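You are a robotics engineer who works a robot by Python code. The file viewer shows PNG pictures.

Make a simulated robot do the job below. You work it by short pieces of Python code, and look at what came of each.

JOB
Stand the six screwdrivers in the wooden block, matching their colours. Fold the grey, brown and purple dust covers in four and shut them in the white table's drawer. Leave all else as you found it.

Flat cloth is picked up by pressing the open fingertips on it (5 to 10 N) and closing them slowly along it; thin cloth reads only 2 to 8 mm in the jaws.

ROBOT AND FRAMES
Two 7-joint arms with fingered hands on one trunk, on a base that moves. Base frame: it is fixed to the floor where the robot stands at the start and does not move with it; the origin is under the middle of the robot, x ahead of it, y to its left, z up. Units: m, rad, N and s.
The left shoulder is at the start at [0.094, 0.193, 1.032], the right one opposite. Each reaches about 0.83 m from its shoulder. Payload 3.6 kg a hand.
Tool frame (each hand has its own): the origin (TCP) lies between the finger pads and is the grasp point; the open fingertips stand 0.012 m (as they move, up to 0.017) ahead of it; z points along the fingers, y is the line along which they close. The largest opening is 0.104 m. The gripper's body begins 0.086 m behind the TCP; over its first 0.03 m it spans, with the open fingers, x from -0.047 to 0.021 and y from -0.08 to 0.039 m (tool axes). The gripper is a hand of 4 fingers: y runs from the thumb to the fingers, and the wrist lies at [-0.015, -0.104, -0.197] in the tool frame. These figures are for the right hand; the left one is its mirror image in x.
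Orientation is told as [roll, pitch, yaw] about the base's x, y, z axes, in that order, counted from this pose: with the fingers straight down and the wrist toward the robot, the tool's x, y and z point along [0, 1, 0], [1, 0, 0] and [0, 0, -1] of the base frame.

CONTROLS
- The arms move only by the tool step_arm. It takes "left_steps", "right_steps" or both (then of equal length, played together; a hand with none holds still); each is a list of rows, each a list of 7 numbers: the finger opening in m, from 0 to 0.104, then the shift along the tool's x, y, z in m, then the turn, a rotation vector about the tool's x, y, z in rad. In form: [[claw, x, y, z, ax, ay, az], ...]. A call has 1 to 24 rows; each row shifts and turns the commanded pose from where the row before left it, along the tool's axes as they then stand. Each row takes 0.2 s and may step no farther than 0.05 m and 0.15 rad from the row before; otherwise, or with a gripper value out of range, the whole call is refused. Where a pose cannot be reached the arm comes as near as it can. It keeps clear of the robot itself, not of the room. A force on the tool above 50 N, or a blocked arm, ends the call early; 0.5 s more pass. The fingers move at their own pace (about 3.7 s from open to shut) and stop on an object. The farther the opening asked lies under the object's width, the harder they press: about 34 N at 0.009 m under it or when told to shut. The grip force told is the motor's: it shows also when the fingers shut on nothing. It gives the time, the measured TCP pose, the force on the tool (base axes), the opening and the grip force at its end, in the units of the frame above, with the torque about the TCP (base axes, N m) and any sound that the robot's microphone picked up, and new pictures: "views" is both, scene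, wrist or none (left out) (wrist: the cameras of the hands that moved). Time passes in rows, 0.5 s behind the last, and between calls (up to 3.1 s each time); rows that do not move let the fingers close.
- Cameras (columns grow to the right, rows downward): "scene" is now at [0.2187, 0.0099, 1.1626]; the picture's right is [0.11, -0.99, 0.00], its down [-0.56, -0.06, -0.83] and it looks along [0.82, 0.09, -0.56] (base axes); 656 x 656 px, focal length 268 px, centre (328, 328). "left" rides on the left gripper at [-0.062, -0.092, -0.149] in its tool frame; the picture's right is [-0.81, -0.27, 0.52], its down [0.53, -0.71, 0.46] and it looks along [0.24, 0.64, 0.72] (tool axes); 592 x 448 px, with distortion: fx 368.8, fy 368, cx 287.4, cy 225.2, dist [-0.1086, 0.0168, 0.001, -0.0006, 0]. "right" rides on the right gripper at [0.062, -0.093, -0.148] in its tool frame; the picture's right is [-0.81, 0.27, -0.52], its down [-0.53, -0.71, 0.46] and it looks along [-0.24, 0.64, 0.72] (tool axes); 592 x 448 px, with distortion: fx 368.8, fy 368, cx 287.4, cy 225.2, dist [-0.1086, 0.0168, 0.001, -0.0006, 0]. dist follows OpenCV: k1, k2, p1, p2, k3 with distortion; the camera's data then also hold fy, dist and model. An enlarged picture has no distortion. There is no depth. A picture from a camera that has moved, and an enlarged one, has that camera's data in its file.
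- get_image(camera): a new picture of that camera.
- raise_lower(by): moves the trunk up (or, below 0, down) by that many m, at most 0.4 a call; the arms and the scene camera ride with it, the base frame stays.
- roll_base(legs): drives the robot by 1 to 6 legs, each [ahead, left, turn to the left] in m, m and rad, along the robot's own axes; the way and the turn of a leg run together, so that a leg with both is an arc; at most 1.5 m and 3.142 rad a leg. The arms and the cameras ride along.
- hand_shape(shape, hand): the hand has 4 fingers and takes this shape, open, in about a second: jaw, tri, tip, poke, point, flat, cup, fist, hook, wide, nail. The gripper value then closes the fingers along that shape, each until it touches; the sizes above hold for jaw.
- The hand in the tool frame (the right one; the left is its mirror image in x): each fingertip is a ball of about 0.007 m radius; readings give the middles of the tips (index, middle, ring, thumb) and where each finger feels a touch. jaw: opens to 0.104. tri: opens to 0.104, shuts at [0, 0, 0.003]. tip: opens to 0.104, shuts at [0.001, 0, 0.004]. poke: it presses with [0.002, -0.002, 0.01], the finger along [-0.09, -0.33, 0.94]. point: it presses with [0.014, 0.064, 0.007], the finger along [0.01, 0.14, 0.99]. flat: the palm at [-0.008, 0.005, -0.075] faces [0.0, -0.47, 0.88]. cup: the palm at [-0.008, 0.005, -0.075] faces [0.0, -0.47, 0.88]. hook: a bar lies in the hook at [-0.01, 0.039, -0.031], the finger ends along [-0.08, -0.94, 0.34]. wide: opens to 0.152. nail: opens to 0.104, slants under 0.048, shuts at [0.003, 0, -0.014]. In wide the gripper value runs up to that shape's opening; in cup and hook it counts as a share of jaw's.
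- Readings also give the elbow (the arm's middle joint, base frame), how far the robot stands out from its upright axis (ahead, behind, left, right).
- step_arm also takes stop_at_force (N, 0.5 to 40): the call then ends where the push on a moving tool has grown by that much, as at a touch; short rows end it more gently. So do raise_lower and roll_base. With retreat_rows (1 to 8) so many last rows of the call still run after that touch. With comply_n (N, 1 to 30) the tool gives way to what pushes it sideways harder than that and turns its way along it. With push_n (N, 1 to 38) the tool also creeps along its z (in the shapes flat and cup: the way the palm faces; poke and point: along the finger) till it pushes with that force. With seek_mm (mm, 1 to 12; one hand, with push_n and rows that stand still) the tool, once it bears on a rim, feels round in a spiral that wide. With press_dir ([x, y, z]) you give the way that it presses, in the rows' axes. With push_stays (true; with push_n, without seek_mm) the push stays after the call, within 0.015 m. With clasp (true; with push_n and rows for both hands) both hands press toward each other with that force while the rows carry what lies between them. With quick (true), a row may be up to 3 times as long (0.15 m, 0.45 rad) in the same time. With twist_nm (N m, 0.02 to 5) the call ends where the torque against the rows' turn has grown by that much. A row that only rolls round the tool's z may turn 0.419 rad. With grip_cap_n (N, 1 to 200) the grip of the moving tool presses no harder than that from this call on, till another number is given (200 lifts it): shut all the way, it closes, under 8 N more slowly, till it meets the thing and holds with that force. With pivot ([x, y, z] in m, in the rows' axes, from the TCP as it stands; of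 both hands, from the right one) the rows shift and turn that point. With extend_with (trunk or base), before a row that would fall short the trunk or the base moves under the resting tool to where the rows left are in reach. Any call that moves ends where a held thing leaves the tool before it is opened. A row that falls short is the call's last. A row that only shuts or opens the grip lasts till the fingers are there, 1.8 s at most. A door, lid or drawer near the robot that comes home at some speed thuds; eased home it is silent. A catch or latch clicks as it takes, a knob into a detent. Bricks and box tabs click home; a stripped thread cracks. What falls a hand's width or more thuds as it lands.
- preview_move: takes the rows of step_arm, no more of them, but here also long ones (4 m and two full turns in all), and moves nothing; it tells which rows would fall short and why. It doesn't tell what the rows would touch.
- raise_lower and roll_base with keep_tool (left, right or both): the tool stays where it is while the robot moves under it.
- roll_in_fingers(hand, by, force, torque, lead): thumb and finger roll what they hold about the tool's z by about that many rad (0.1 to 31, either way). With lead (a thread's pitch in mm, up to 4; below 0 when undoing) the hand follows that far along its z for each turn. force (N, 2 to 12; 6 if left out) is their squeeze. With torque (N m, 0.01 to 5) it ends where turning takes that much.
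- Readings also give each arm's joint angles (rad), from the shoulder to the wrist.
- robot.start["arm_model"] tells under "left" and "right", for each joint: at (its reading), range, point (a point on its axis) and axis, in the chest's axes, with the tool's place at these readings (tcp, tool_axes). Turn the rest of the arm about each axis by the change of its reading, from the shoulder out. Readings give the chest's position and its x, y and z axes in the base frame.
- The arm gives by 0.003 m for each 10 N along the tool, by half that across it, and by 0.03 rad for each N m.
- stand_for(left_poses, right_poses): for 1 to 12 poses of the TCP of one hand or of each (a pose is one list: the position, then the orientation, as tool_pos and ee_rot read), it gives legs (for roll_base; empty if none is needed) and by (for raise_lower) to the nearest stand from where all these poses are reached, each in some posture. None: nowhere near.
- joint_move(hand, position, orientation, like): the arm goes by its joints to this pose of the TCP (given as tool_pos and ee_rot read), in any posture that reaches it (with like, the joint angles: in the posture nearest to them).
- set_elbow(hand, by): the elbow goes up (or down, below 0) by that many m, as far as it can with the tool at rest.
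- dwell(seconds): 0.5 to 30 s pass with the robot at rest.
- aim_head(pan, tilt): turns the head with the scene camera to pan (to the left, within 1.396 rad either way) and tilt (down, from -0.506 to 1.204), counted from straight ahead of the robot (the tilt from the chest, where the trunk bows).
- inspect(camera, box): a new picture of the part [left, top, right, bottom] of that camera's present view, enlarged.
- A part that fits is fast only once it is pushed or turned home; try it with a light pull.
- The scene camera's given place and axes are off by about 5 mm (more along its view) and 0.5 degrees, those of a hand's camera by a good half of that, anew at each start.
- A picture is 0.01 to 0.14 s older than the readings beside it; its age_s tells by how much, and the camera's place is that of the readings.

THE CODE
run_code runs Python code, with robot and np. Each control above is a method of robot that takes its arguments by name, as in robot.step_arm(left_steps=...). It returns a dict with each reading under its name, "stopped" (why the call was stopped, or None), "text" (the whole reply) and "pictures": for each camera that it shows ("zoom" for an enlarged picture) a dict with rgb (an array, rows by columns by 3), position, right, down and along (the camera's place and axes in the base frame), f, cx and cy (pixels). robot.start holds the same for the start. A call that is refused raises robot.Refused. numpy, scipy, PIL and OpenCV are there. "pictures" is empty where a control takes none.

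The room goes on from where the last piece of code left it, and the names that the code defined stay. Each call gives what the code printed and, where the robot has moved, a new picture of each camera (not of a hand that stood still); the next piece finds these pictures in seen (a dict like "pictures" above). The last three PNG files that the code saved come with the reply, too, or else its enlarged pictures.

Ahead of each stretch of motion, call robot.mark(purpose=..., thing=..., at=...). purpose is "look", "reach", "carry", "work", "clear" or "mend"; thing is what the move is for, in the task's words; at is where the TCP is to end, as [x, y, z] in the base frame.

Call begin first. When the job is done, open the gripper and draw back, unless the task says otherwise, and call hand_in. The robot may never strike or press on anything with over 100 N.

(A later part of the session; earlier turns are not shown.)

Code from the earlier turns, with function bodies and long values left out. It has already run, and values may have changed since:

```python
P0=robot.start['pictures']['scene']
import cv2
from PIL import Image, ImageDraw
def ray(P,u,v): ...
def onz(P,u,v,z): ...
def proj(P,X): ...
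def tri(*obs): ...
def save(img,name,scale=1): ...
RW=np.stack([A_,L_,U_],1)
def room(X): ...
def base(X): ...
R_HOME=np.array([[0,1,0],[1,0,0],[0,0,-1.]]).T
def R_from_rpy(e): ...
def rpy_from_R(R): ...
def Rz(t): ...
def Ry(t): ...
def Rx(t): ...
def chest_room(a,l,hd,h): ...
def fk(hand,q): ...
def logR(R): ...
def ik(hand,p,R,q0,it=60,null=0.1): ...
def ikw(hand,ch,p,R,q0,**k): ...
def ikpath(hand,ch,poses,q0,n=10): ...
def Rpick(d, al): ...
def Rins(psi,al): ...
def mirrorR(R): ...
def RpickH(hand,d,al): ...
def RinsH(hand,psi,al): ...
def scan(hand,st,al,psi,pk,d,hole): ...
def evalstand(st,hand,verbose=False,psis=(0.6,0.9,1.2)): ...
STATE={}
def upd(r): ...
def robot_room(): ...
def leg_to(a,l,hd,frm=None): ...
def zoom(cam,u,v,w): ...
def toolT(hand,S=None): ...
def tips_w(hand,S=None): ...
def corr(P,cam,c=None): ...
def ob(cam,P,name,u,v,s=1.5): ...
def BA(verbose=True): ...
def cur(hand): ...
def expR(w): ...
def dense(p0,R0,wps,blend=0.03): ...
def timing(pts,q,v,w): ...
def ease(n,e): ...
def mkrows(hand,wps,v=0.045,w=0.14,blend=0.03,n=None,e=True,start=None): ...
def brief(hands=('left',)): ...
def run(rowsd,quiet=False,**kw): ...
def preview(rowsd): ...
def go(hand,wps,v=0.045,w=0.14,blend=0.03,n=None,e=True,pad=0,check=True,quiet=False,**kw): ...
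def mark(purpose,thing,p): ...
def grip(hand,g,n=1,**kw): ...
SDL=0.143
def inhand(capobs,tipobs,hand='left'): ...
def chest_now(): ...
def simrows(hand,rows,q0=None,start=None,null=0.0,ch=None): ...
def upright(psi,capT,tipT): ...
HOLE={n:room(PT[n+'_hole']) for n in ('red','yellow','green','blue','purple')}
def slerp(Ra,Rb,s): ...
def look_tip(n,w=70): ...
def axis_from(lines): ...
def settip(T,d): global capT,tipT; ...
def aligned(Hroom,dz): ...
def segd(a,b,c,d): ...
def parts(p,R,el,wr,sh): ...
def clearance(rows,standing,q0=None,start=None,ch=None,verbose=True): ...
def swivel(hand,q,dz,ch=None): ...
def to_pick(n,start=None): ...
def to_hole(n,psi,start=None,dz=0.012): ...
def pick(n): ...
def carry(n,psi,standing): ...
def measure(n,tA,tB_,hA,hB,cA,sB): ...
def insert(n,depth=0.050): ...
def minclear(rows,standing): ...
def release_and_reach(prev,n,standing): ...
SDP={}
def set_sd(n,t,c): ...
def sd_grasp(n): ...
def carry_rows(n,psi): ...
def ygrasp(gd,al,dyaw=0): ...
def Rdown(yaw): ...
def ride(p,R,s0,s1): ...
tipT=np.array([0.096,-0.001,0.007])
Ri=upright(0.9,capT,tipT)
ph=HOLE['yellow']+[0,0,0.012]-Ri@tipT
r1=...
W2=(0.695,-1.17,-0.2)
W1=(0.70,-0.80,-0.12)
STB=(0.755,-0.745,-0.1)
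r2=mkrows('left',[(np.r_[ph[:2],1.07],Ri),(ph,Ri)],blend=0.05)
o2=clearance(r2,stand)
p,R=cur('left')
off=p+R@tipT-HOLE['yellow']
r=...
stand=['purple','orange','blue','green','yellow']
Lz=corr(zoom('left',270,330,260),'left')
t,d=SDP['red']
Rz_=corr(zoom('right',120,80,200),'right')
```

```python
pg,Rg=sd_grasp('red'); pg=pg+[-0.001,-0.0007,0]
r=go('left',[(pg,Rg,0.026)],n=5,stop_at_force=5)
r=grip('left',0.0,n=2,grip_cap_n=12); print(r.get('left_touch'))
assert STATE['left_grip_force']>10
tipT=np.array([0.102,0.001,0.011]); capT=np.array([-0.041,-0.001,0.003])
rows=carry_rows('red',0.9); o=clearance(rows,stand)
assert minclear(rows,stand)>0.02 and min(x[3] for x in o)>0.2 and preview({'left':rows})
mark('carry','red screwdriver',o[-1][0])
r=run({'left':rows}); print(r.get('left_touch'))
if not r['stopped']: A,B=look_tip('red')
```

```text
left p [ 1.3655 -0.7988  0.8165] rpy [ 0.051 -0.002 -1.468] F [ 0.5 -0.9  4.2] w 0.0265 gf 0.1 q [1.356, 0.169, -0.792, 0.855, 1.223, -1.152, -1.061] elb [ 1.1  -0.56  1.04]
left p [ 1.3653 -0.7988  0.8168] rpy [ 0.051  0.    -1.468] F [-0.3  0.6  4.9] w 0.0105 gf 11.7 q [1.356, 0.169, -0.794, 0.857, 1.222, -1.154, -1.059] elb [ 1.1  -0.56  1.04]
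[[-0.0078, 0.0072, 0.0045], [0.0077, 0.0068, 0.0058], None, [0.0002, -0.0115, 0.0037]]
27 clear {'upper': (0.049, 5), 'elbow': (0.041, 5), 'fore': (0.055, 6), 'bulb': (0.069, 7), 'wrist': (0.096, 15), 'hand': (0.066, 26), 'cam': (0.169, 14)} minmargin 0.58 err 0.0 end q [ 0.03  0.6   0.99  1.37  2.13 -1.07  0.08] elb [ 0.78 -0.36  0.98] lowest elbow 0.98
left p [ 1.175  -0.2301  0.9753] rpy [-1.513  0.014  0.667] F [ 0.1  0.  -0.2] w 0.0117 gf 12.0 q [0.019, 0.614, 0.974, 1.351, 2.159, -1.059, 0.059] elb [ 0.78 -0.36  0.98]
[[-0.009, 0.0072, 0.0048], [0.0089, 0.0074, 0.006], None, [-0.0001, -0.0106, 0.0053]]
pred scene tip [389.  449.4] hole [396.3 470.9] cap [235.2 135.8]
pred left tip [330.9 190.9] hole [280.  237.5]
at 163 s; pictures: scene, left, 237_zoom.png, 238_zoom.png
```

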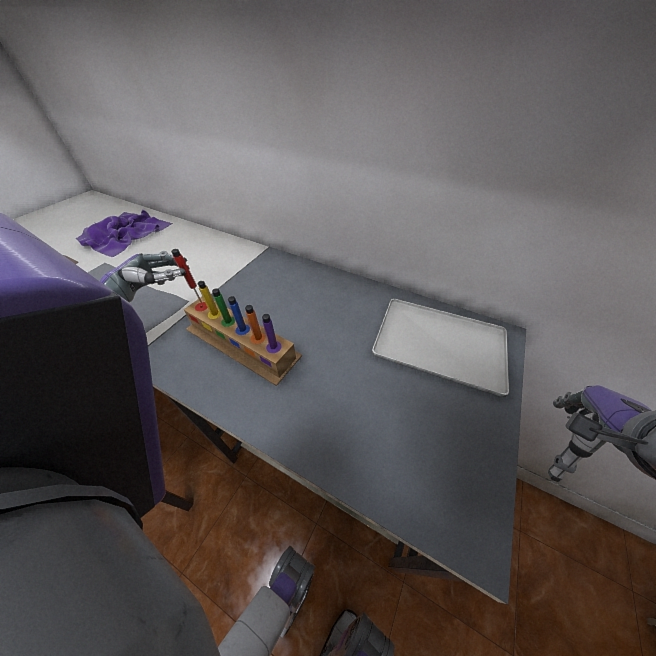

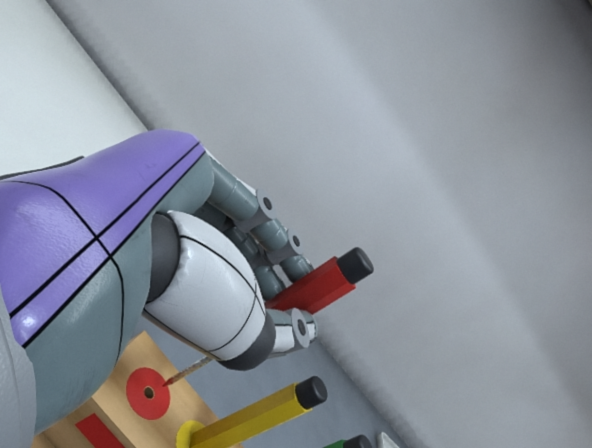

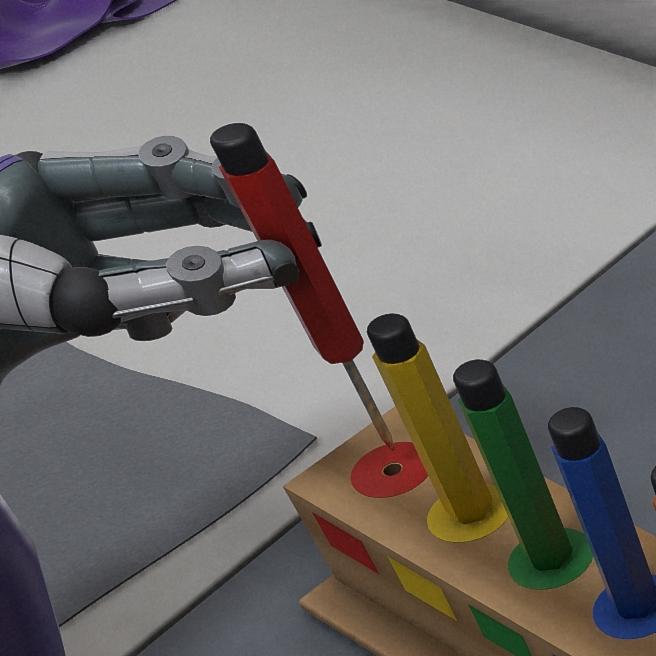

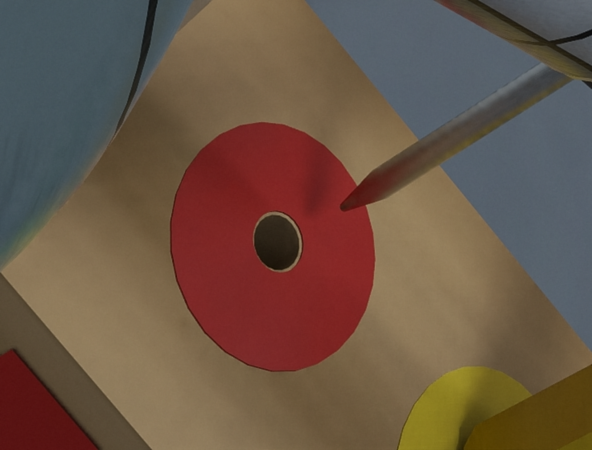

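```python
measure('red',(391,449),(341,209),(392.5,469.5),(277.5,241.5),(233,136),(558,71))
p,R=cur('left'); off=p+R@tipT-HOLE['red']
if np.linalg.norm(off[:2])<0.0065:
    r=insert('red',0.050); A,B=look_tip('red')
for n,(u,v) in dict(FL=(205,273),BL=(316,224),BR=(534,252),FR=(572,366),brFL=(231,274),brBL=(296,244),brBR=(388,259),brFR=(347,301),grFL=(374,309),grBL=(412,260),grBR=(534,280),purple=(391,246)).items():
    print(n,room(onz(corr(P0,'scene'),u,v,0.802)))
```

```text
T [ 1.177  -0.2366  0.8739] [0.0007, 0.0007] H [ 1.1747 -0.2351  0.8642] [0.0004, 0.0004] tip-hole [ 0.0023 -0.0015  0.0097] axis [-0.0006  0.0156  0.9999]
in hand [ 0.1009 -0.0011  0.0122] [-0.0417 -0.0018  0.0021]
left p [ 1.1729 -0.2308  0.9156] rpy [-1.506  0.003  0.665] F [-0.2  0.2 -0.4] w 0.0117 gf 12.7 q [0.115, 0.579, 0.929, 1.157, 2.152, -1.143, -0.127] elb [ 0.8  -0.37  0.97]
tip depth [ 0.0006 -0.001  -0.0501]
pred scene tip [383.1 435.2] hole [338.4 351.1] cap [246.7 165.8]
pred left tip [170.7 305.3] hole [447.2 123.4]
FL [0.765  0.8487 0.802 ]
BL [1.5303 0.8562 0.802 ]
BR [ 1.5188 -0.1502  0.802 ]
FR [ 0.7628 -0.1475  0.802 ]
brFL [0.7986 0.7647 0.802 ]
brBL [1.1758 0.7541 0.802 ]
brBR [1.1759 0.3431 0.802 ]
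brFR [0.8036 0.3443 0.802 ]
grFL [0.796 0.264 0.802]
grBL [1.2062 0.2606 0.802 ]
grBR [ 1.2007 -0.123   0.802 ]
purple [1.3357 0.379  0.802 ]
at 166 s; pictures: scene, left, 243_zoom.png, 244_zoom.png
```

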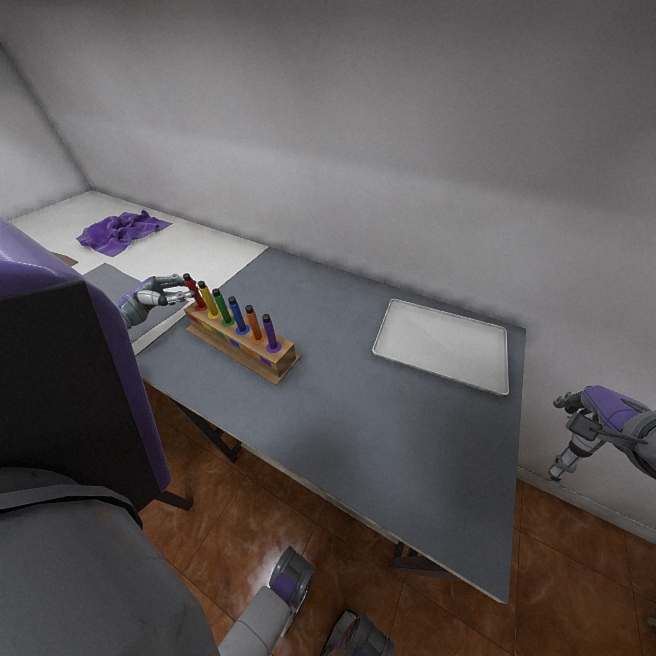

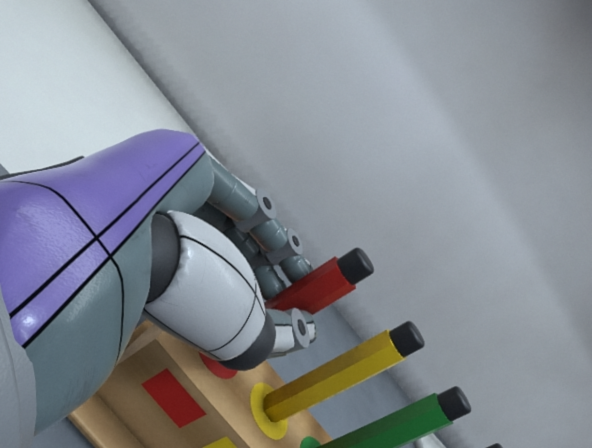

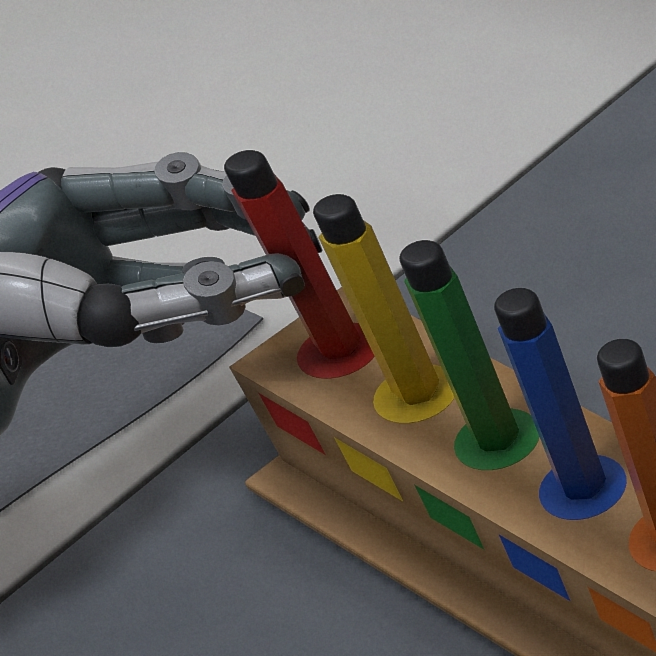

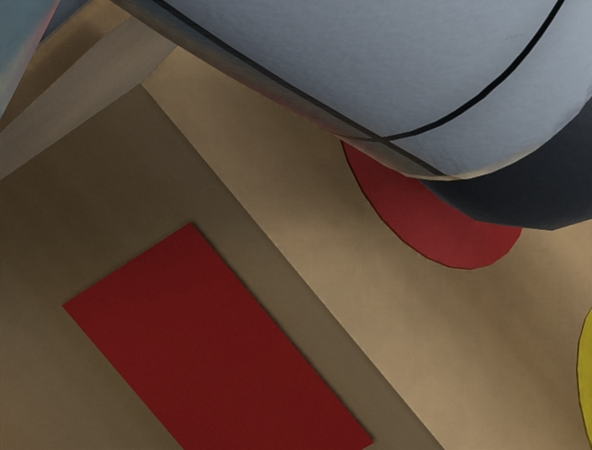

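```python
p,R=cur('left'); back=p-R[:,2]*0.03+[0,0,0.004]; end=back-R[:,2]*0.02+[0,0,0.09]
mark('clear','red screwdriver',end); grip('left',0.03,n=1,quiet=True,grip_cap_n=200)
go('left',[(back,R,0.04),(end,R)])
Zk=zoom('scene',240,325,130)
# model check of the right arm for the first fold, in both wrist postures
def Rhand(yaw,tilt=0.0): return Rz(yaw)@Ry(-tilt)@R_HOME   # tilt>0: fingers point toward the finger side (forward at yaw 0)
chG=chest_room(0.50,0.07,0,0.18)
for nm,q0 in (('B',STATE['right_joint angles']),('A',[1.35,0.96,-1.2,2.26,0.575,-1.43,1.23])):
    p,R,_,_=fk('right',q0); st=(chG[1]@p+chG[0],chG[1]@R); q=q0
    for w in [([1.18,-0.105,0.81],Rhand(0,0)),([1.0,-0.105,0.98],Rhand(0,0.3)),([0.82,-0.105,0.82],Rhand(0,0.4)),([0.9,0.24,0.81],Rhand(1.57,0)),([0.9,0.07,0.98],Rhand(1.57,0.2)),([0.9,-0.1,0.82],Rhand(1.57,0.4))]:
        rows=mkrows('right',[w],start=st); o=simrows('right',rows,q0=q,start=st,ch=chG); q=o[-1][1]; st=(np.array(w[0]),w[1])
        print(nm,w[0],q.round(2),'m',round(min(x[3] for x in o),2),'e',round(max(x[2] for x in o),3),'elb',o[-1][4].round(2),'wr',o[-1][5].round(2))
```

```text
left p [ 1.1417 -0.1918  1.0121] rpy [-1.503  0.005  0.667] F [-0.   0.1 -0.2] w 0.0367 gf 0.0 q [-0.068, 0.693, 1.1, 1.29, 2.215, -1.152, 0.086] elb [ 0.77 -0.34  1.01]
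B [1.18, -0.105, 0.81] [ 1.47  0.46 -1.24  1.01 -2.41  0.85 -2.44] m 0.3 e 0.0 elb [ 0.82 -0.24  1.07] wr [ 1.08 -0.12  1.01]
B [1.0, -0.105, 0.98] [ 1.38  1.04 -1.15  2.33 -2.77  1.35 -1.88] m 0.1 e 0.0 elb [ 0.71 -0.38  1.11] wr [ 0.84 -0.12  1.14]
B [0.82, -0.105, 0.82] [ 1.44  1.02 -2.29  2.51 -2.86  1.83 -1.19] m 0.0 e 0.335 elb [ 0.71 -0.38  1.1 ] wr [ 0.65 -0.12  0.98]
B [0.9, 0.24, 0.81] [ 2.18 -0.25 -2.56  1.48 -2.31 -0.12 -2.09] m 0.0 e 0.203 elb [ 0.86 -0.03  1.24] wr [0.91 0.14 1.01]
B [0.9, 0.07, 0.98] [ 2.64  0.43 -2.57  2.05 -2.56 -0.33 -2.12] m 0.0 e 0.026 elb [ 0.81 -0.24  1.36] wr [ 0.91 -0.06  1.16]
B [0.9, -0.1, 0.82] [ 2.06  0.89 -2.57  1.61 -2.86 -0.76 -2.45] m 0.0 e 0.033 elb [ 0.77 -0.36  1.2 ] wr [ 0.92 -0.27  0.96]
A [1.18, -0.105, 0.81] [ 1.47  0.46 -1.24  1.01  0.73 -0.85  0.7 ] m 0.35 e 0.0 elb [ 0.82 -0.24  1.07] wr [ 1.08 -0.12  1.01]
A [1.0, -0.105, 0.98] [ 1.38  1.04 -1.15  2.33  0.38 -1.35  1.26] m 0.18 e 0.0 elb [ 0.71 -0.38  1.11] wr [ 0.84 -0.12  1.14]
A [0.82, -0.105, 0.82] [ 0.73  1.12 -1.53  2.44 -0.73 -1.37  1.73] m 0.0 e 0.0 elb [ 0.61 -0.39  1.06] wr [ 0.65 -0.12  0.96]
A [0.9, 0.24, 0.81] [ 1.78  0.08 -1.97  1.48  1.48 -0.51 -0.16] m 0.08 e 0.0 elb [ 0.86 -0.12  1.13] wr [0.91 0.14 1.01]
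A [0.9, 0.07, 0.98] [ 2.    0.82 -1.76  2.05  1.91 -0.63 -0.58] m 0.47 e 0.0 elb [ 0.8  -0.33  1.2 ] wr [ 0.91 -0.07  1.15]
A [0.9, -0.1, 0.82] [ 1.35  1.1  -1.52  1.61  2.53 -0.84 -1.81] m 0.34 e 0.0 elb [ 0.69 -0.39  1.11] wr [ 0.91 -0.27  0.96]
at 169 s; pictures: scene, left, 249_zoom.png
```

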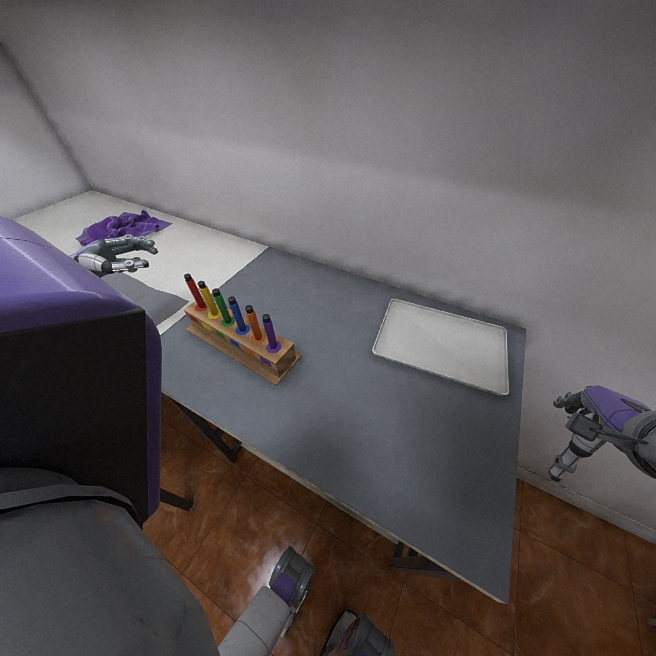

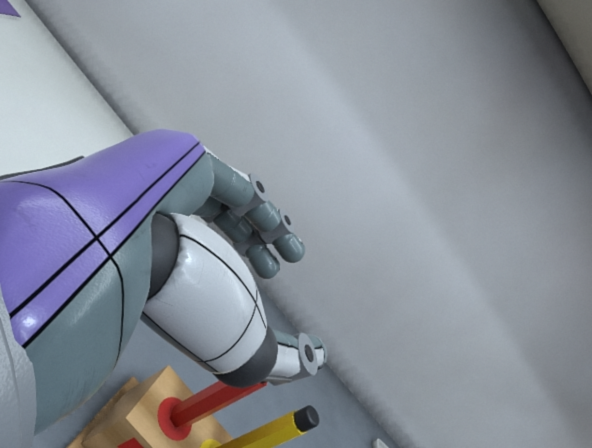

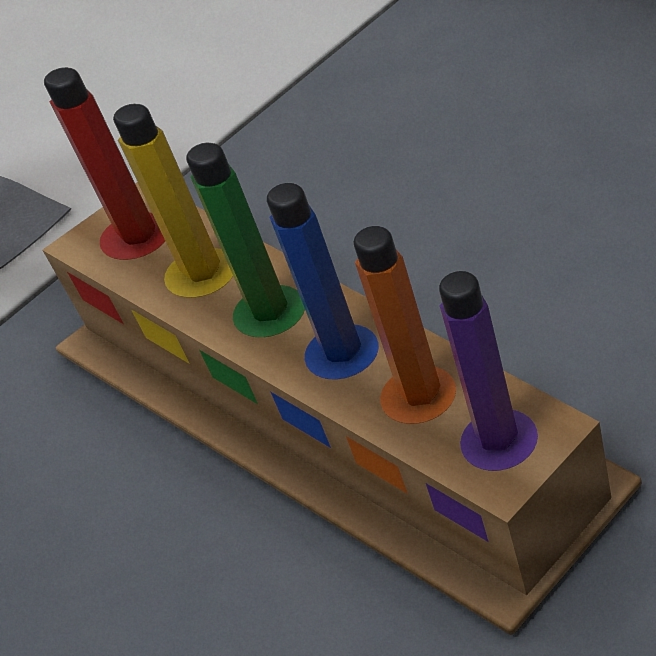

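```python
here=robot_room()
def r2room(p,hd=0,st=None):
    st=robot_room() if st is None else st
    return np.array([st[0],st[1],0])+Rz(st[2])@np.array(p,float)
pt=r2room([0.47,-0.27,0.96]); Rt=Rhand(here[2])
mark('reach','grey dust cover',pt)
r=upd(robot.joint_move(hand='right',position=base(pt).tolist(),orientation=rpy_from_R(RW@Rt).tolist(),like=[1.25,0.7,-0.75,1.9,0.6,-1.6,0.7])); print(r['stopped']); brief(['right'])
upd(robot.aim_head(pan=0.0,tilt=0.85))
W1=(0.44,-0.55,0.0); STG=(0.45,0.07,0.0)
mark('reach','grey dust cover',[0.92,-0.2,0.96])
r=upd(robot.roll_base(legs=[leg_to(*W1),leg_to(*STG,frm=W1)])); print(r['stopped'],robot_room()); brief(['left','right'])
```

```text
None
right p [ 1.1928 -1.0665  0.9602] rpy [ 0.002 -0.002 -0.106] F [0.  0.5 0. ] w 0.1037 gf 0.0 q [0.874, 1.121, -0.459, 2.227, 0.803, -1.379, 0.796] elb [ 0.86 -1.23  1.09]
None [0.4578 0.0812 0.008 ]
left p [0.7731 0.6785 1.012 ] rpy [-1.503  0.005  0.78 ] F [ 0.2  0.1 -0.4] w 0.0367 gf 0.0 q [-0.066, 0.695, 1.098, 1.286, 2.215, -1.154, 0.084] elb [0.42 0.49 1.01]
right p [ 0.9236 -0.1849  0.9602] rpy [ 0.    -0.003  0.011] F [-0.3  0.6 -0.1] w 0.1037 gf 0.0 q [0.874, 1.121, -0.459, 2.227, 0.801, -1.379, 0.794] elb [ 0.61 -0.39  1.09]
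at 184 s; pictures: scene, right, left
```

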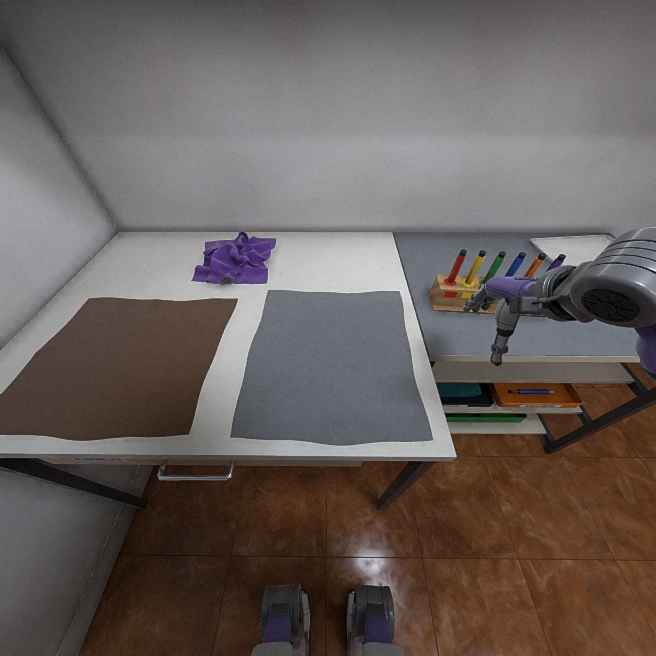

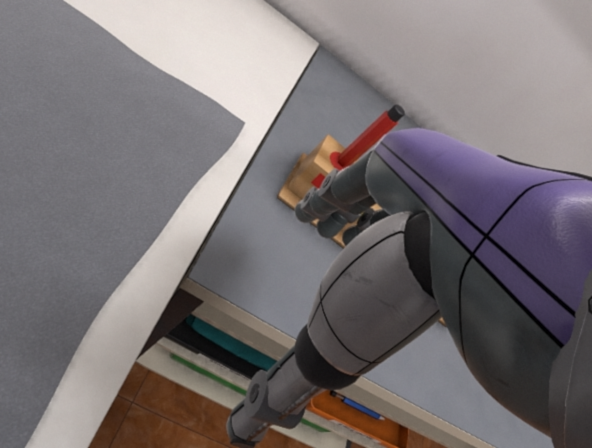

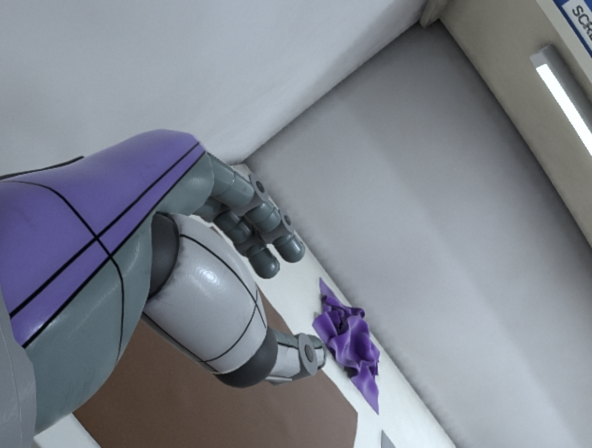

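```python
def topview(Ps,a0,a1,l0,l1,z=0.802,res=0.001,name='top.png',pts=(),gain=1.0,step=0.05):
    H=int((a1-a0)/res); W=int((l1-l0)/res)
    aa,ll=np.meshgrid(a1-(np.arange(H)+.5)*res,l1-(np.arange(W)+.5)*res,indexing='ij')
    X=np.stack([aa,ll,np.full_like(aa,z)],-1).reshape(-1,3)@RW.T; out=np.zeros((H,W,3),np.uint8)
    for P in Ps:
        uv=proj(P,X).reshape(H,W,2).astype(np.float32); h,w=P['rgb'].shape[:2]
        ok=(uv[...,0]>0)&(uv[...,0]<w-1)&(uv[...,1]>0)&(uv[...,1]<h-1)&(((X-P['position'])@P['along']).reshape(H,W)>0)
        im=cv2.remap(np.ascontiguousarray(P['rgb']),uv[...,0]-0.5,uv[...,1]-0.5,cv2.INTER_LINEAR); out[ok]=im[ok]
    raw=out.copy()
    im=Image.fromarray(np.clip(out*gain,0,255).astype(np.uint8)); d=ImageDraw.Draw(im,'RGBA')
    for a in np.arange(np.ceil(a0/step)*step,a1,step):
        y=(a1-a)/res; d.line([(0,y),(W,y)],fill=(255,255,0,60)); d.text((2,y-11),'%.2f'%a,fill=(255,40,40,255))
    for l in np.arange(np.ceil(l0/step)*step,l1,step):
        x=(l1-l)/res; d.line([(x,0),(x,H)],fill=(255,255,0,60)); d.text((x+2,2),'%.2f'%l,fill=(255,40,40,255))
    for p in pts:
        x=(l1-p[1])/res; y=(a1-p[0])/res; d.ellipse([x-3,y-3,x+3,y+3],outline=(0,255,0,255))
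    im.save(name); return raw
def scene_box(a0,a1,l0,l1,z=0.802):
    S=corr(robot.get_image(camera='scene')['pictures']['scene'],'scene')
    uv=proj(S,np.array([base([a,l,z]) for a in (a0,a1) for l in (l0,l1)])); lo=np.clip(uv.min(0),0,656); hi=np.clip(uv.max(0),0,656); c=(lo+hi)/2
    return S,corr(zoom('scene',c[0],c[1],min(656,max(hi-lo))),'scene')
S6,Z6=scene_box(0.76,1.25,-0.16,0.30); _,Z7=scene_box(0.76,1.22,0.31,0.8); _,Z8=scene_box(1.18,1.52,0.2,0.6)
Rr=corr(seen['right'],'right')
print('grey BR',[room(x) if i==0 else x for i,x in enumerate(tri((S6,400.5,291.5),(Rr,245,123)))])
print('table BR',[room(x) if i==0 else x for i,x in enumerate(tri((S6,392,232.5),(Rr,319,44)))])
topview([S6,Z6,Z7,Z8],0.72,1.56,-0.2,0.9,name='top.png')
Zp=corr(zoom('scene',235,258,100),'scene'); save(Zp['rgb'],'purple.png')
Lp=corr(zoom('left',345,345,190),'left'); save(Lp['rgb'],'purpleL.png')
```

```text
grey BR [array([ 1.1937, -0.1188,  0.8152]), [0.0007, 0.0007]]
table BR [array([ 1.5302, -0.1469,  0.8056]), [0.0004, 0.0004]]
at 184 s; pictures: top.png, purple.png, purpleL.png
```

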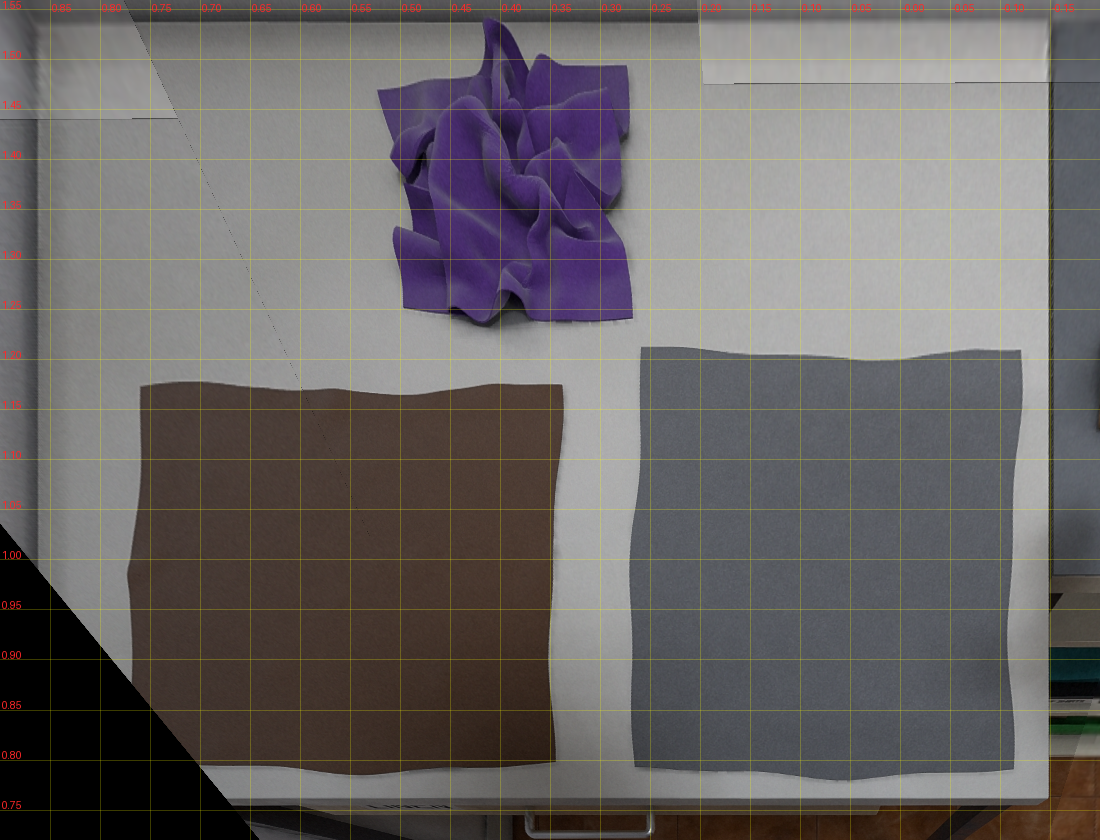

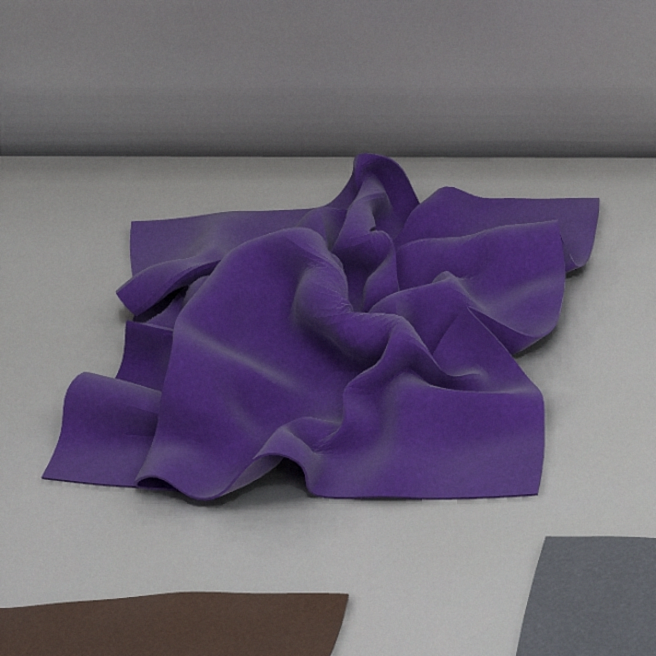

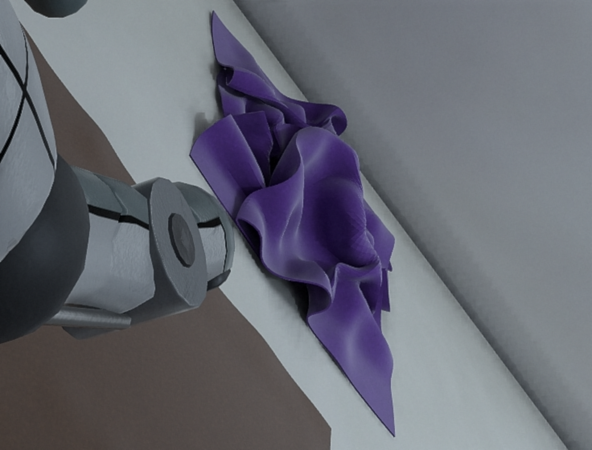

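```python
def mk2(wl,wr,v=0.045,w=0.14,blend=0.03,n=None,e=True,sl=None,sr=None):
    if n is None: n=max(len(mkrows('left',wl,v,w,blend,None,e,sl)),len(mkrows('right',wr,v,w,blend,None,e,sr)))
    return {'left':mkrows('left',wl,v,w,blend,n,e,sl),'right':mkrows('right',wr,v,w,blend,n,e,sr)}
def simseq(hand,segs,ch=None,q0=None,start=None,label=''):
    q=STATE[hand+'_joint angles'] if q0 is None else q0; st=cur(hand) if start is None else start
    for wps in segs:
        rows=mkrows(hand,wps,start=st); o=simrows(hand,rows,q0=q,start=st,ch=ch); q=o[-1][1]; st=(np.array(wps[-1][0],float),wps[-1][1]); E=np.array([x[4] for x in o])
        print(label,hand,st[0].round(2),q.round(2),'m %.2f e %.3f'%(min(x[3] for x in o),max(x[2] for x in o)),'elb',o[-1][4].round(2),'l[%.2f %.2f] zmin %.2f'%(E[:,1].min(),E[:,1].max(),E[:,2].min()),'wr',o[-1][5].round(2))
    return q,st
ZT=0.806
gl=np.array([1.166,0.232,0.835]); gr=np.array([1.163,-0.085,0.835])
def foldpath(g,a_end,l_end,yaw_end=0.0,tilt=0.4,peak=0.125,zend=0.832,yaw0=0.0):
    out=[]
    for s,h in ((0.06,0.2),(0.3,0.78),(0.5,1.0),(0.7,0.8),(1.0,0.0)):
        z=(0.817+(zend-0.817)*s)+peak*h
        out.append((np.array([g[0]+(a_end-g[0])*s,g[1]+(l_end-g[1])*s,z]),Rhand(yaw0+(yaw_end-yaw0)*s,tilt*s)))
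    return out
wl=[(np.array([1.0,0.42,0.97]),slerp(cur('left')[1],Rhand(-0.8),0.7),0.05),(gl+[0,0,0.03],Rhand(0)),(gl,Rhand(0))]; wr=[(gr+[-0.03,0,0.05],Rhand(0),0.05),(gr,Rhand(0))]
simseq('left',[wl,[(gl-[0,0,0.018],Rhand(0))],foldpath(gl,0.87,0.238)]); simseq('right',[wr,[(gr-[0,0,0.018],Rhand(0))],foldpath(gr,0.87,-0.078)])
rows=mk2(wl,wr,blend=0.05); print(len(rows['left']),preview(rows))
```

```text
left [1.17 0.23 0.84] [ 1.41  0.23 -0.78  0.81  0.49 -0.96  0.42] m 0.63 e 0.000 elb [0.78 0.32 1.06] l[0.32 0.53] zmin 1.01 wr [1.06 0.25 1.03]
 left [1.17 0.23 0.82] [ 1.4   0.2  -0.78  0.74  0.49 -0.9   0.4 ] m 0.60 e 0.000 elb [0.78 0.32 1.05] l[0.32 0.32] zmin 1.05 wr [1.06 0.25 1.01]
 left [0.87 0.24 0.83] [ 0.42  0.84 -0.8   2.3  -0.42 -1.12  1.23] m 0.20 e 0.000 elb [0.53 0.49 0.99] l[0.34 0.49] zmin 0.99 wr [0.7  0.25 0.97]
 right [ 1.16 -0.08  0.84] [ 1.39  0.29 -0.78  0.87  0.52 -0.97  0.43] m 0.36 e 0.000 elb [ 0.78 -0.18  1.05] l[-0.37 -0.18] zmin 1.04 wr [ 1.06 -0.1   1.03]
 right [ 1.16 -0.08  0.82] [ 1.38  0.26 -0.79  0.8   0.51 -0.91  0.41] m 0.67 e 0.000 elb [ 0.78 -0.17  1.05] l[-0.17 -0.17] zmin 1.05 wr [ 1.06 -0.1   1.01]
 right [ 0.87 -0.08  0.83] [ 0.42  0.86 -0.82  2.3  -0.43 -1.14  1.27] m 0.19 e 0.000 elb [ 0.54 -0.34  0.99] l[-0.34 -0.20] zmin 0.99 wr [ 0.7  -0.09  0.97]
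19 True
at 184 s; pictures: scene
```

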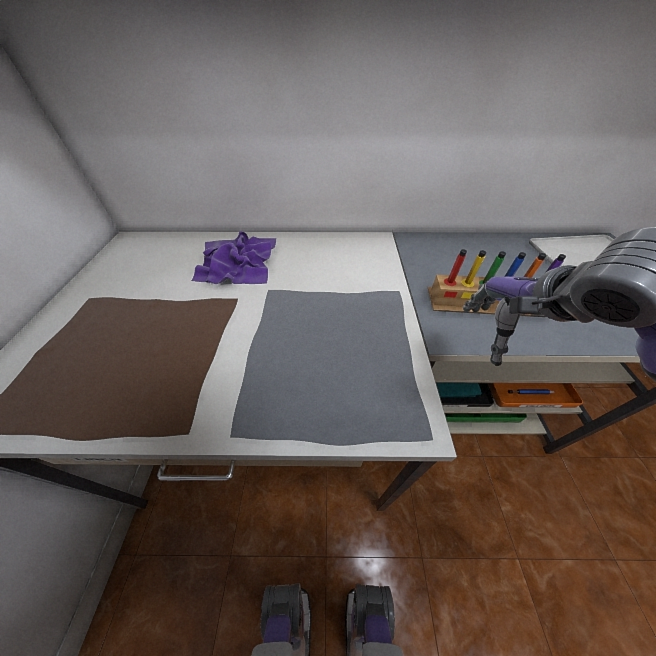

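```python
gl=np.array([1.166,0.232,0.826]); gr=np.array([1.163,-0.085,0.826])
wl=[(np.array([1.0,0.42,0.97]),slerp(cur('left')[1],Rhand(-0.8),0.7),0.05),(gl+[0,0,0.03],Rhand(0)),(gl,Rhand(0))]; wr=[(gr+[-0.03,0,0.05],Rhand(0),0.05),(gr,Rhand(0))]
mark('reach','grey dust cover',gl)
r=run(mk2(wl,wr,blend=0.05)); print(STATE['left_fingertips'],STATE['right_fingertips'])
def hands_zoom(w=220):
    a=zoom('left',290,300,w); b=zoom('right',290,300,w); save(np.hstack([a['rgb'],b['rgb']]),'hands.png'); return corr(a,'left'),corr(b,'right')
HL,HR=hands_zoom()
```

```text
left p [1.1665 0.232  0.8262] rpy [0.003 0.002 0.004] F [0.2 0.1 0.4] w 0.0472 gf 0.1 q [1.393, 0.195, -0.723, 0.766, 0.447, -0.942, 0.389] elb [0.78 0.32 1.05]
right p [ 1.1634 -0.0854  0.8261] rpy [-0.002  0.     0.004] F [-0.3  0.4  0.2] w 0.0495 gf 0.0 q [1.377, 0.267, -0.764, 0.833, 0.499, -0.946, 0.405] elb [ 0.78 -0.17  1.05]
[[-0.009, 0.0315, 0.0044], [0.0079, 0.0326, 0.0034], [0.0254, -0.0072, -0.0555], [-0.0007, -0.0332, 0.0025]] [[0.0062, 0.0317, 0.0037], [-0.011, 0.0321, 0.0042], [-0.0275, 0.033, -0.0003], [0.0002, -0.0334, 0.0025]]
at 188 s; pictures: scene, right, left, hands.png
```

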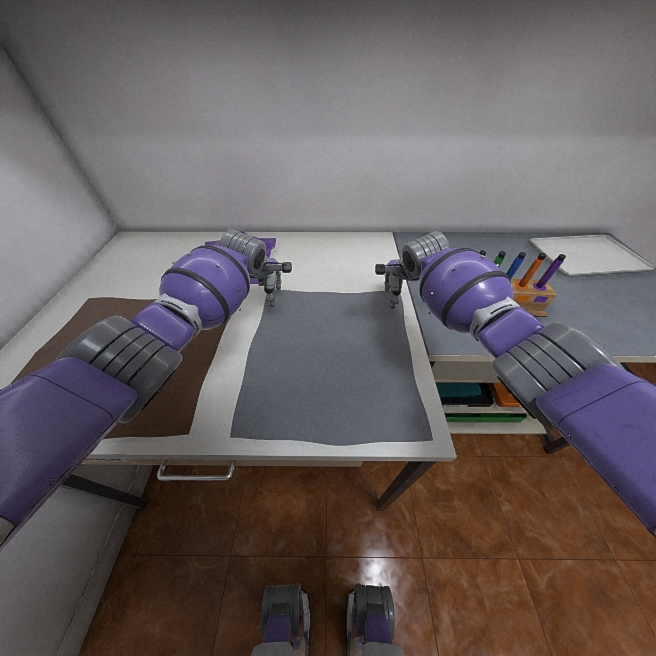

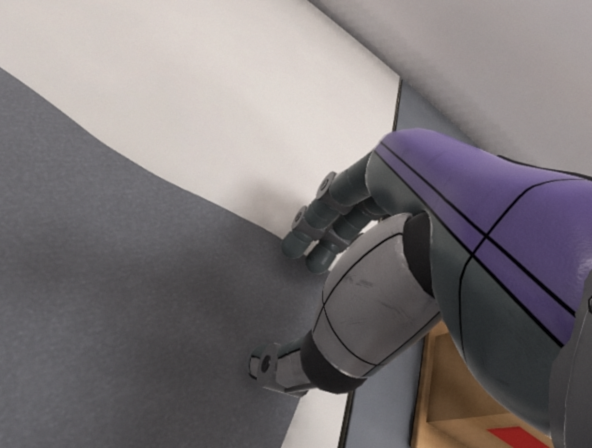

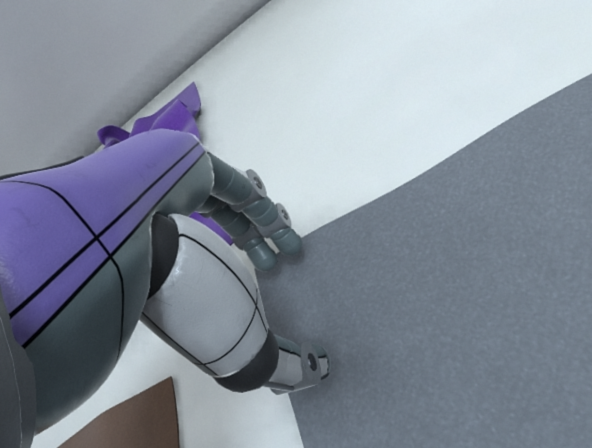

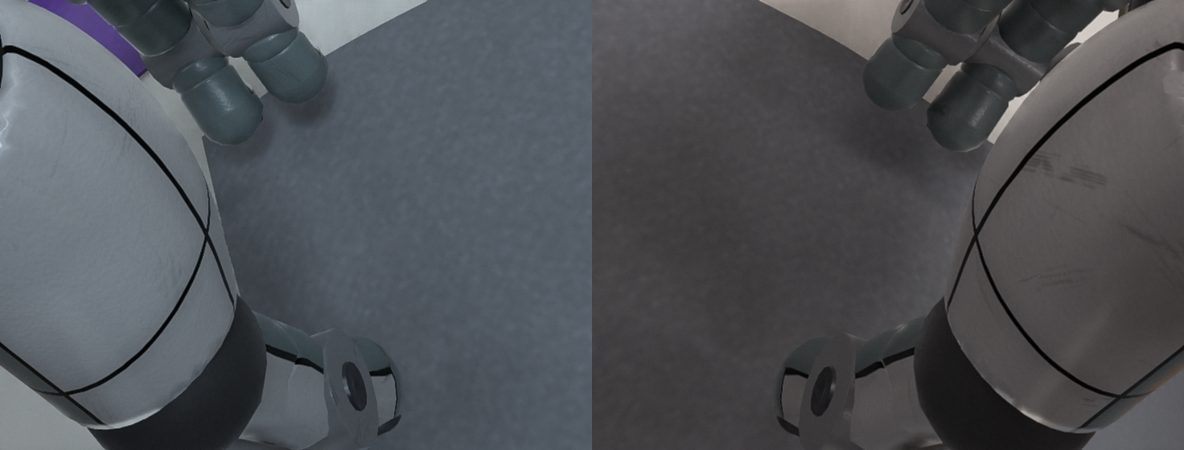

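```python
for z in (0.805,0.81):
    print(z,'L edge',room(onz(HL,328,55,z)),room(onz(HL,425,0,z)),room(onz(HL,203,138,z)),'R edge',room(onz(HR,868-592,60,z)),room(onz(HR,765-592,0,z)))
print(room(tips_w('left')),room(tips_w('right')),sep='\n')
def still2(g,n): return {'left':[[g,0,0,0,0,0,0]]*n,'right':[[g,0,0,0,0,0,0]]*n}
mark('work','grey dust cover',gl-[0,0,0.01])
r=run(still2(0.05,5),push_n=6); print(r.get('left_touch'),r.get('right_touch'),r.get('left_mean force'),r.get('right_mean force'),r['time_s'])
HL,HR=hands_zoom()
```

```text
0.805 L edge [1.2103 0.2205 0.805 ] [1.2086 0.1951 0.805 ] [1.2096 0.257  0.805 ] R edge [ 1.2093 -0.0784  0.805 ] [ 1.2079 -0.0507  0.805 ]
0.81 L edge [1.2063 0.219  0.81  ] [1.2047 0.1943 0.81  ] [1.2056 0.2544 0.81  ] R edge [ 1.2052 -0.0767  0.81  ] [ 1.2038 -0.0498  0.81  ]
[[1.198  0.2231 0.8217]
 [1.199  0.24   0.8228]
 [1.1593 0.2572 0.8818]
 [1.1333 0.2311 0.8238]]
[[ 1.1951 -0.079   0.8224]
 [ 1.1955 -0.0962  0.8219]
 [ 1.1965 -0.1127  0.8265]
 [ 1.13   -0.0853  0.8236]]
left p [1.1666 0.2315 0.8146] rpy [0.002 0.002 0.004] F [0.4 0.1 0.2] w 0.0472 gf 0.0 q [1.391, 0.18, -0.723, 0.717, 0.445, -0.902, 0.379] elb [0.78 0.31 1.05]
right p [ 1.1635 -0.0863  0.8134] rpy [-0.002  0.     0.002] F [-0.2  0.5  0.9] w 0.0495 gf 0.1 q [1.372, 0.251, -0.764, 0.787, 0.496, -0.906, 0.394] elb [ 0.78 -0.17  1.05]
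None None [0.43, -0.07, 0.27] [0.13, 0.35, 0.07] 189.4
at 189 s; pictures: scene, right, left, hands.png
```

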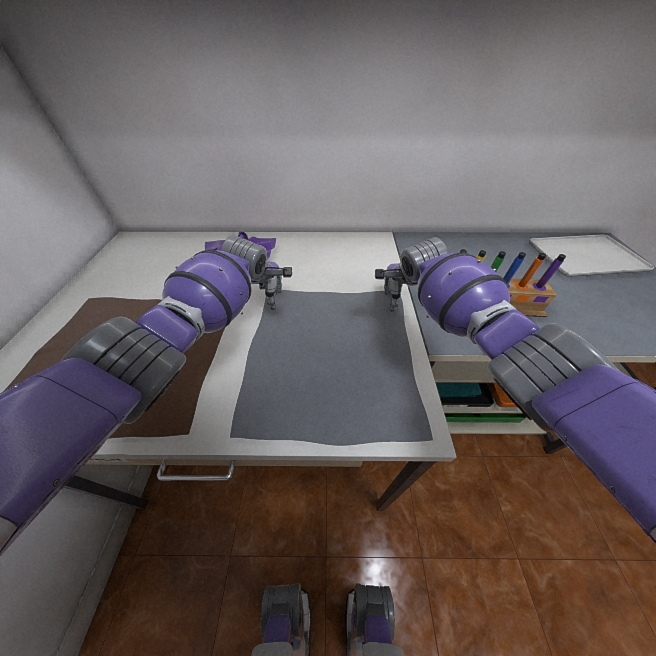

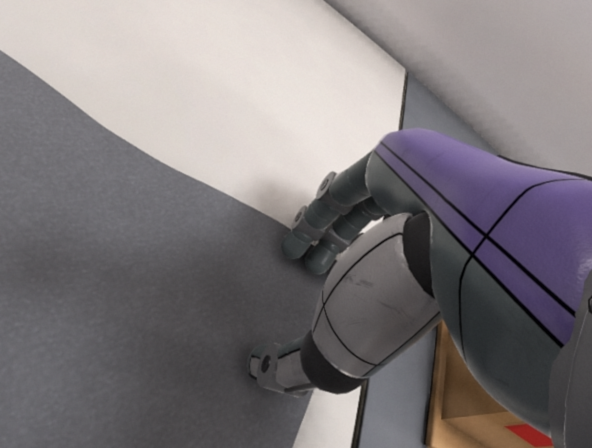

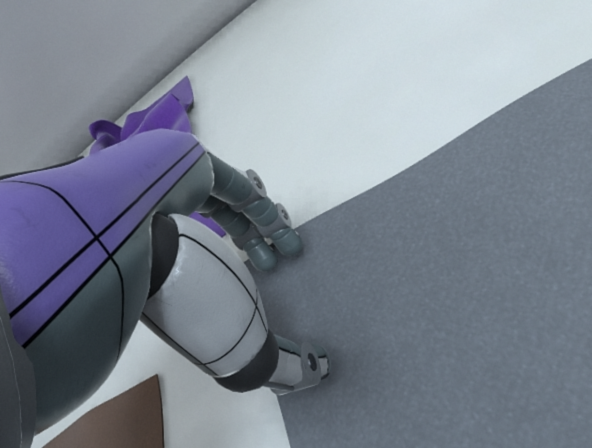

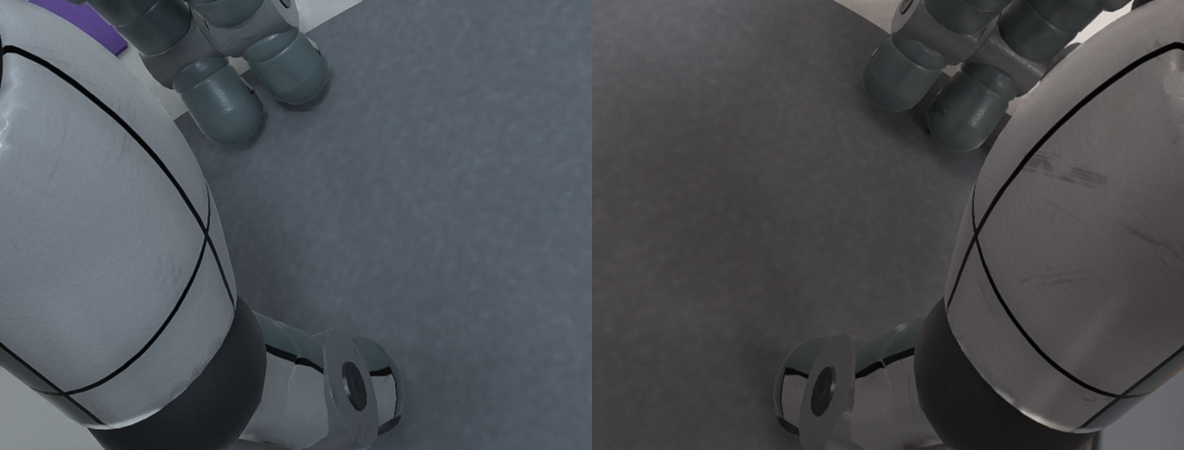

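```python
def pinch_rows(g0,pre=5,step=0.005,post=2):
    gs=[g0]*pre+list(np.arange(g0-step,0.011,-step))+[0.0]*post
    return [[float(g),0,0,0,0,0,0] for g in gs]
pr=pinch_rows(0.05); print(len(pr))
r=run({'left':pr,'right':pr},push_n=7,grip_cap_n=200); print(r.get('left_touch'),r.get('right_touch'),r.get('left_mean force'),r.get('right_mean force'),r['time_s'])
print(STATE['left_fingertips'],STATE['right_fingertips'])
HL,HR=hands_zoom()
```

```text
14
  stopped: stopped in row 7 (left hand): the held thing left the tool; the commanded pose is now the measured one {'stopped in row 7 (left hand)': 'the held thing left the tool; the commanded pose is now the measured one'}
left p [1.1677 0.2306 0.8126] rpy [-0.002 -0.007  0.004] F [-0.5 -0.1  3.4] w 0.0437 gf 0.1 q [1.389, 0.176, -0.719, 0.709, 0.44, -0.885, 0.379] elb [0.78 0.31 1.05]
right p [ 1.1651 -0.0851  0.8118] rpy [-0.002 -0.009  0.004] F [0.1 0.4 2.2] w 0.0218 gf 8.5 q [1.374, 0.246, -0.764, 0.771, 0.492, -0.89, 0.393] elb [ 0.78 -0.17  1.05]
None None [0.25, 0.13, 5.07] [-0.08, -0.26, 5.37] 191.6
[[-0.0092, 0.0288, 0.0036], [0.0089, 0.0267, 0.0041], [0.0245, -0.0077, -0.0556], [0.0004, -0.0345, 0.0033]] [[0.0061, 0.0149, 0.0028], [-0.0106, 0.018, 0.0026], [-0.0274, 0.0153, -0.0003], [0.001, -0.0101, 0.0004]]
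at 192 s; pictures: scene, right, hands.png
```

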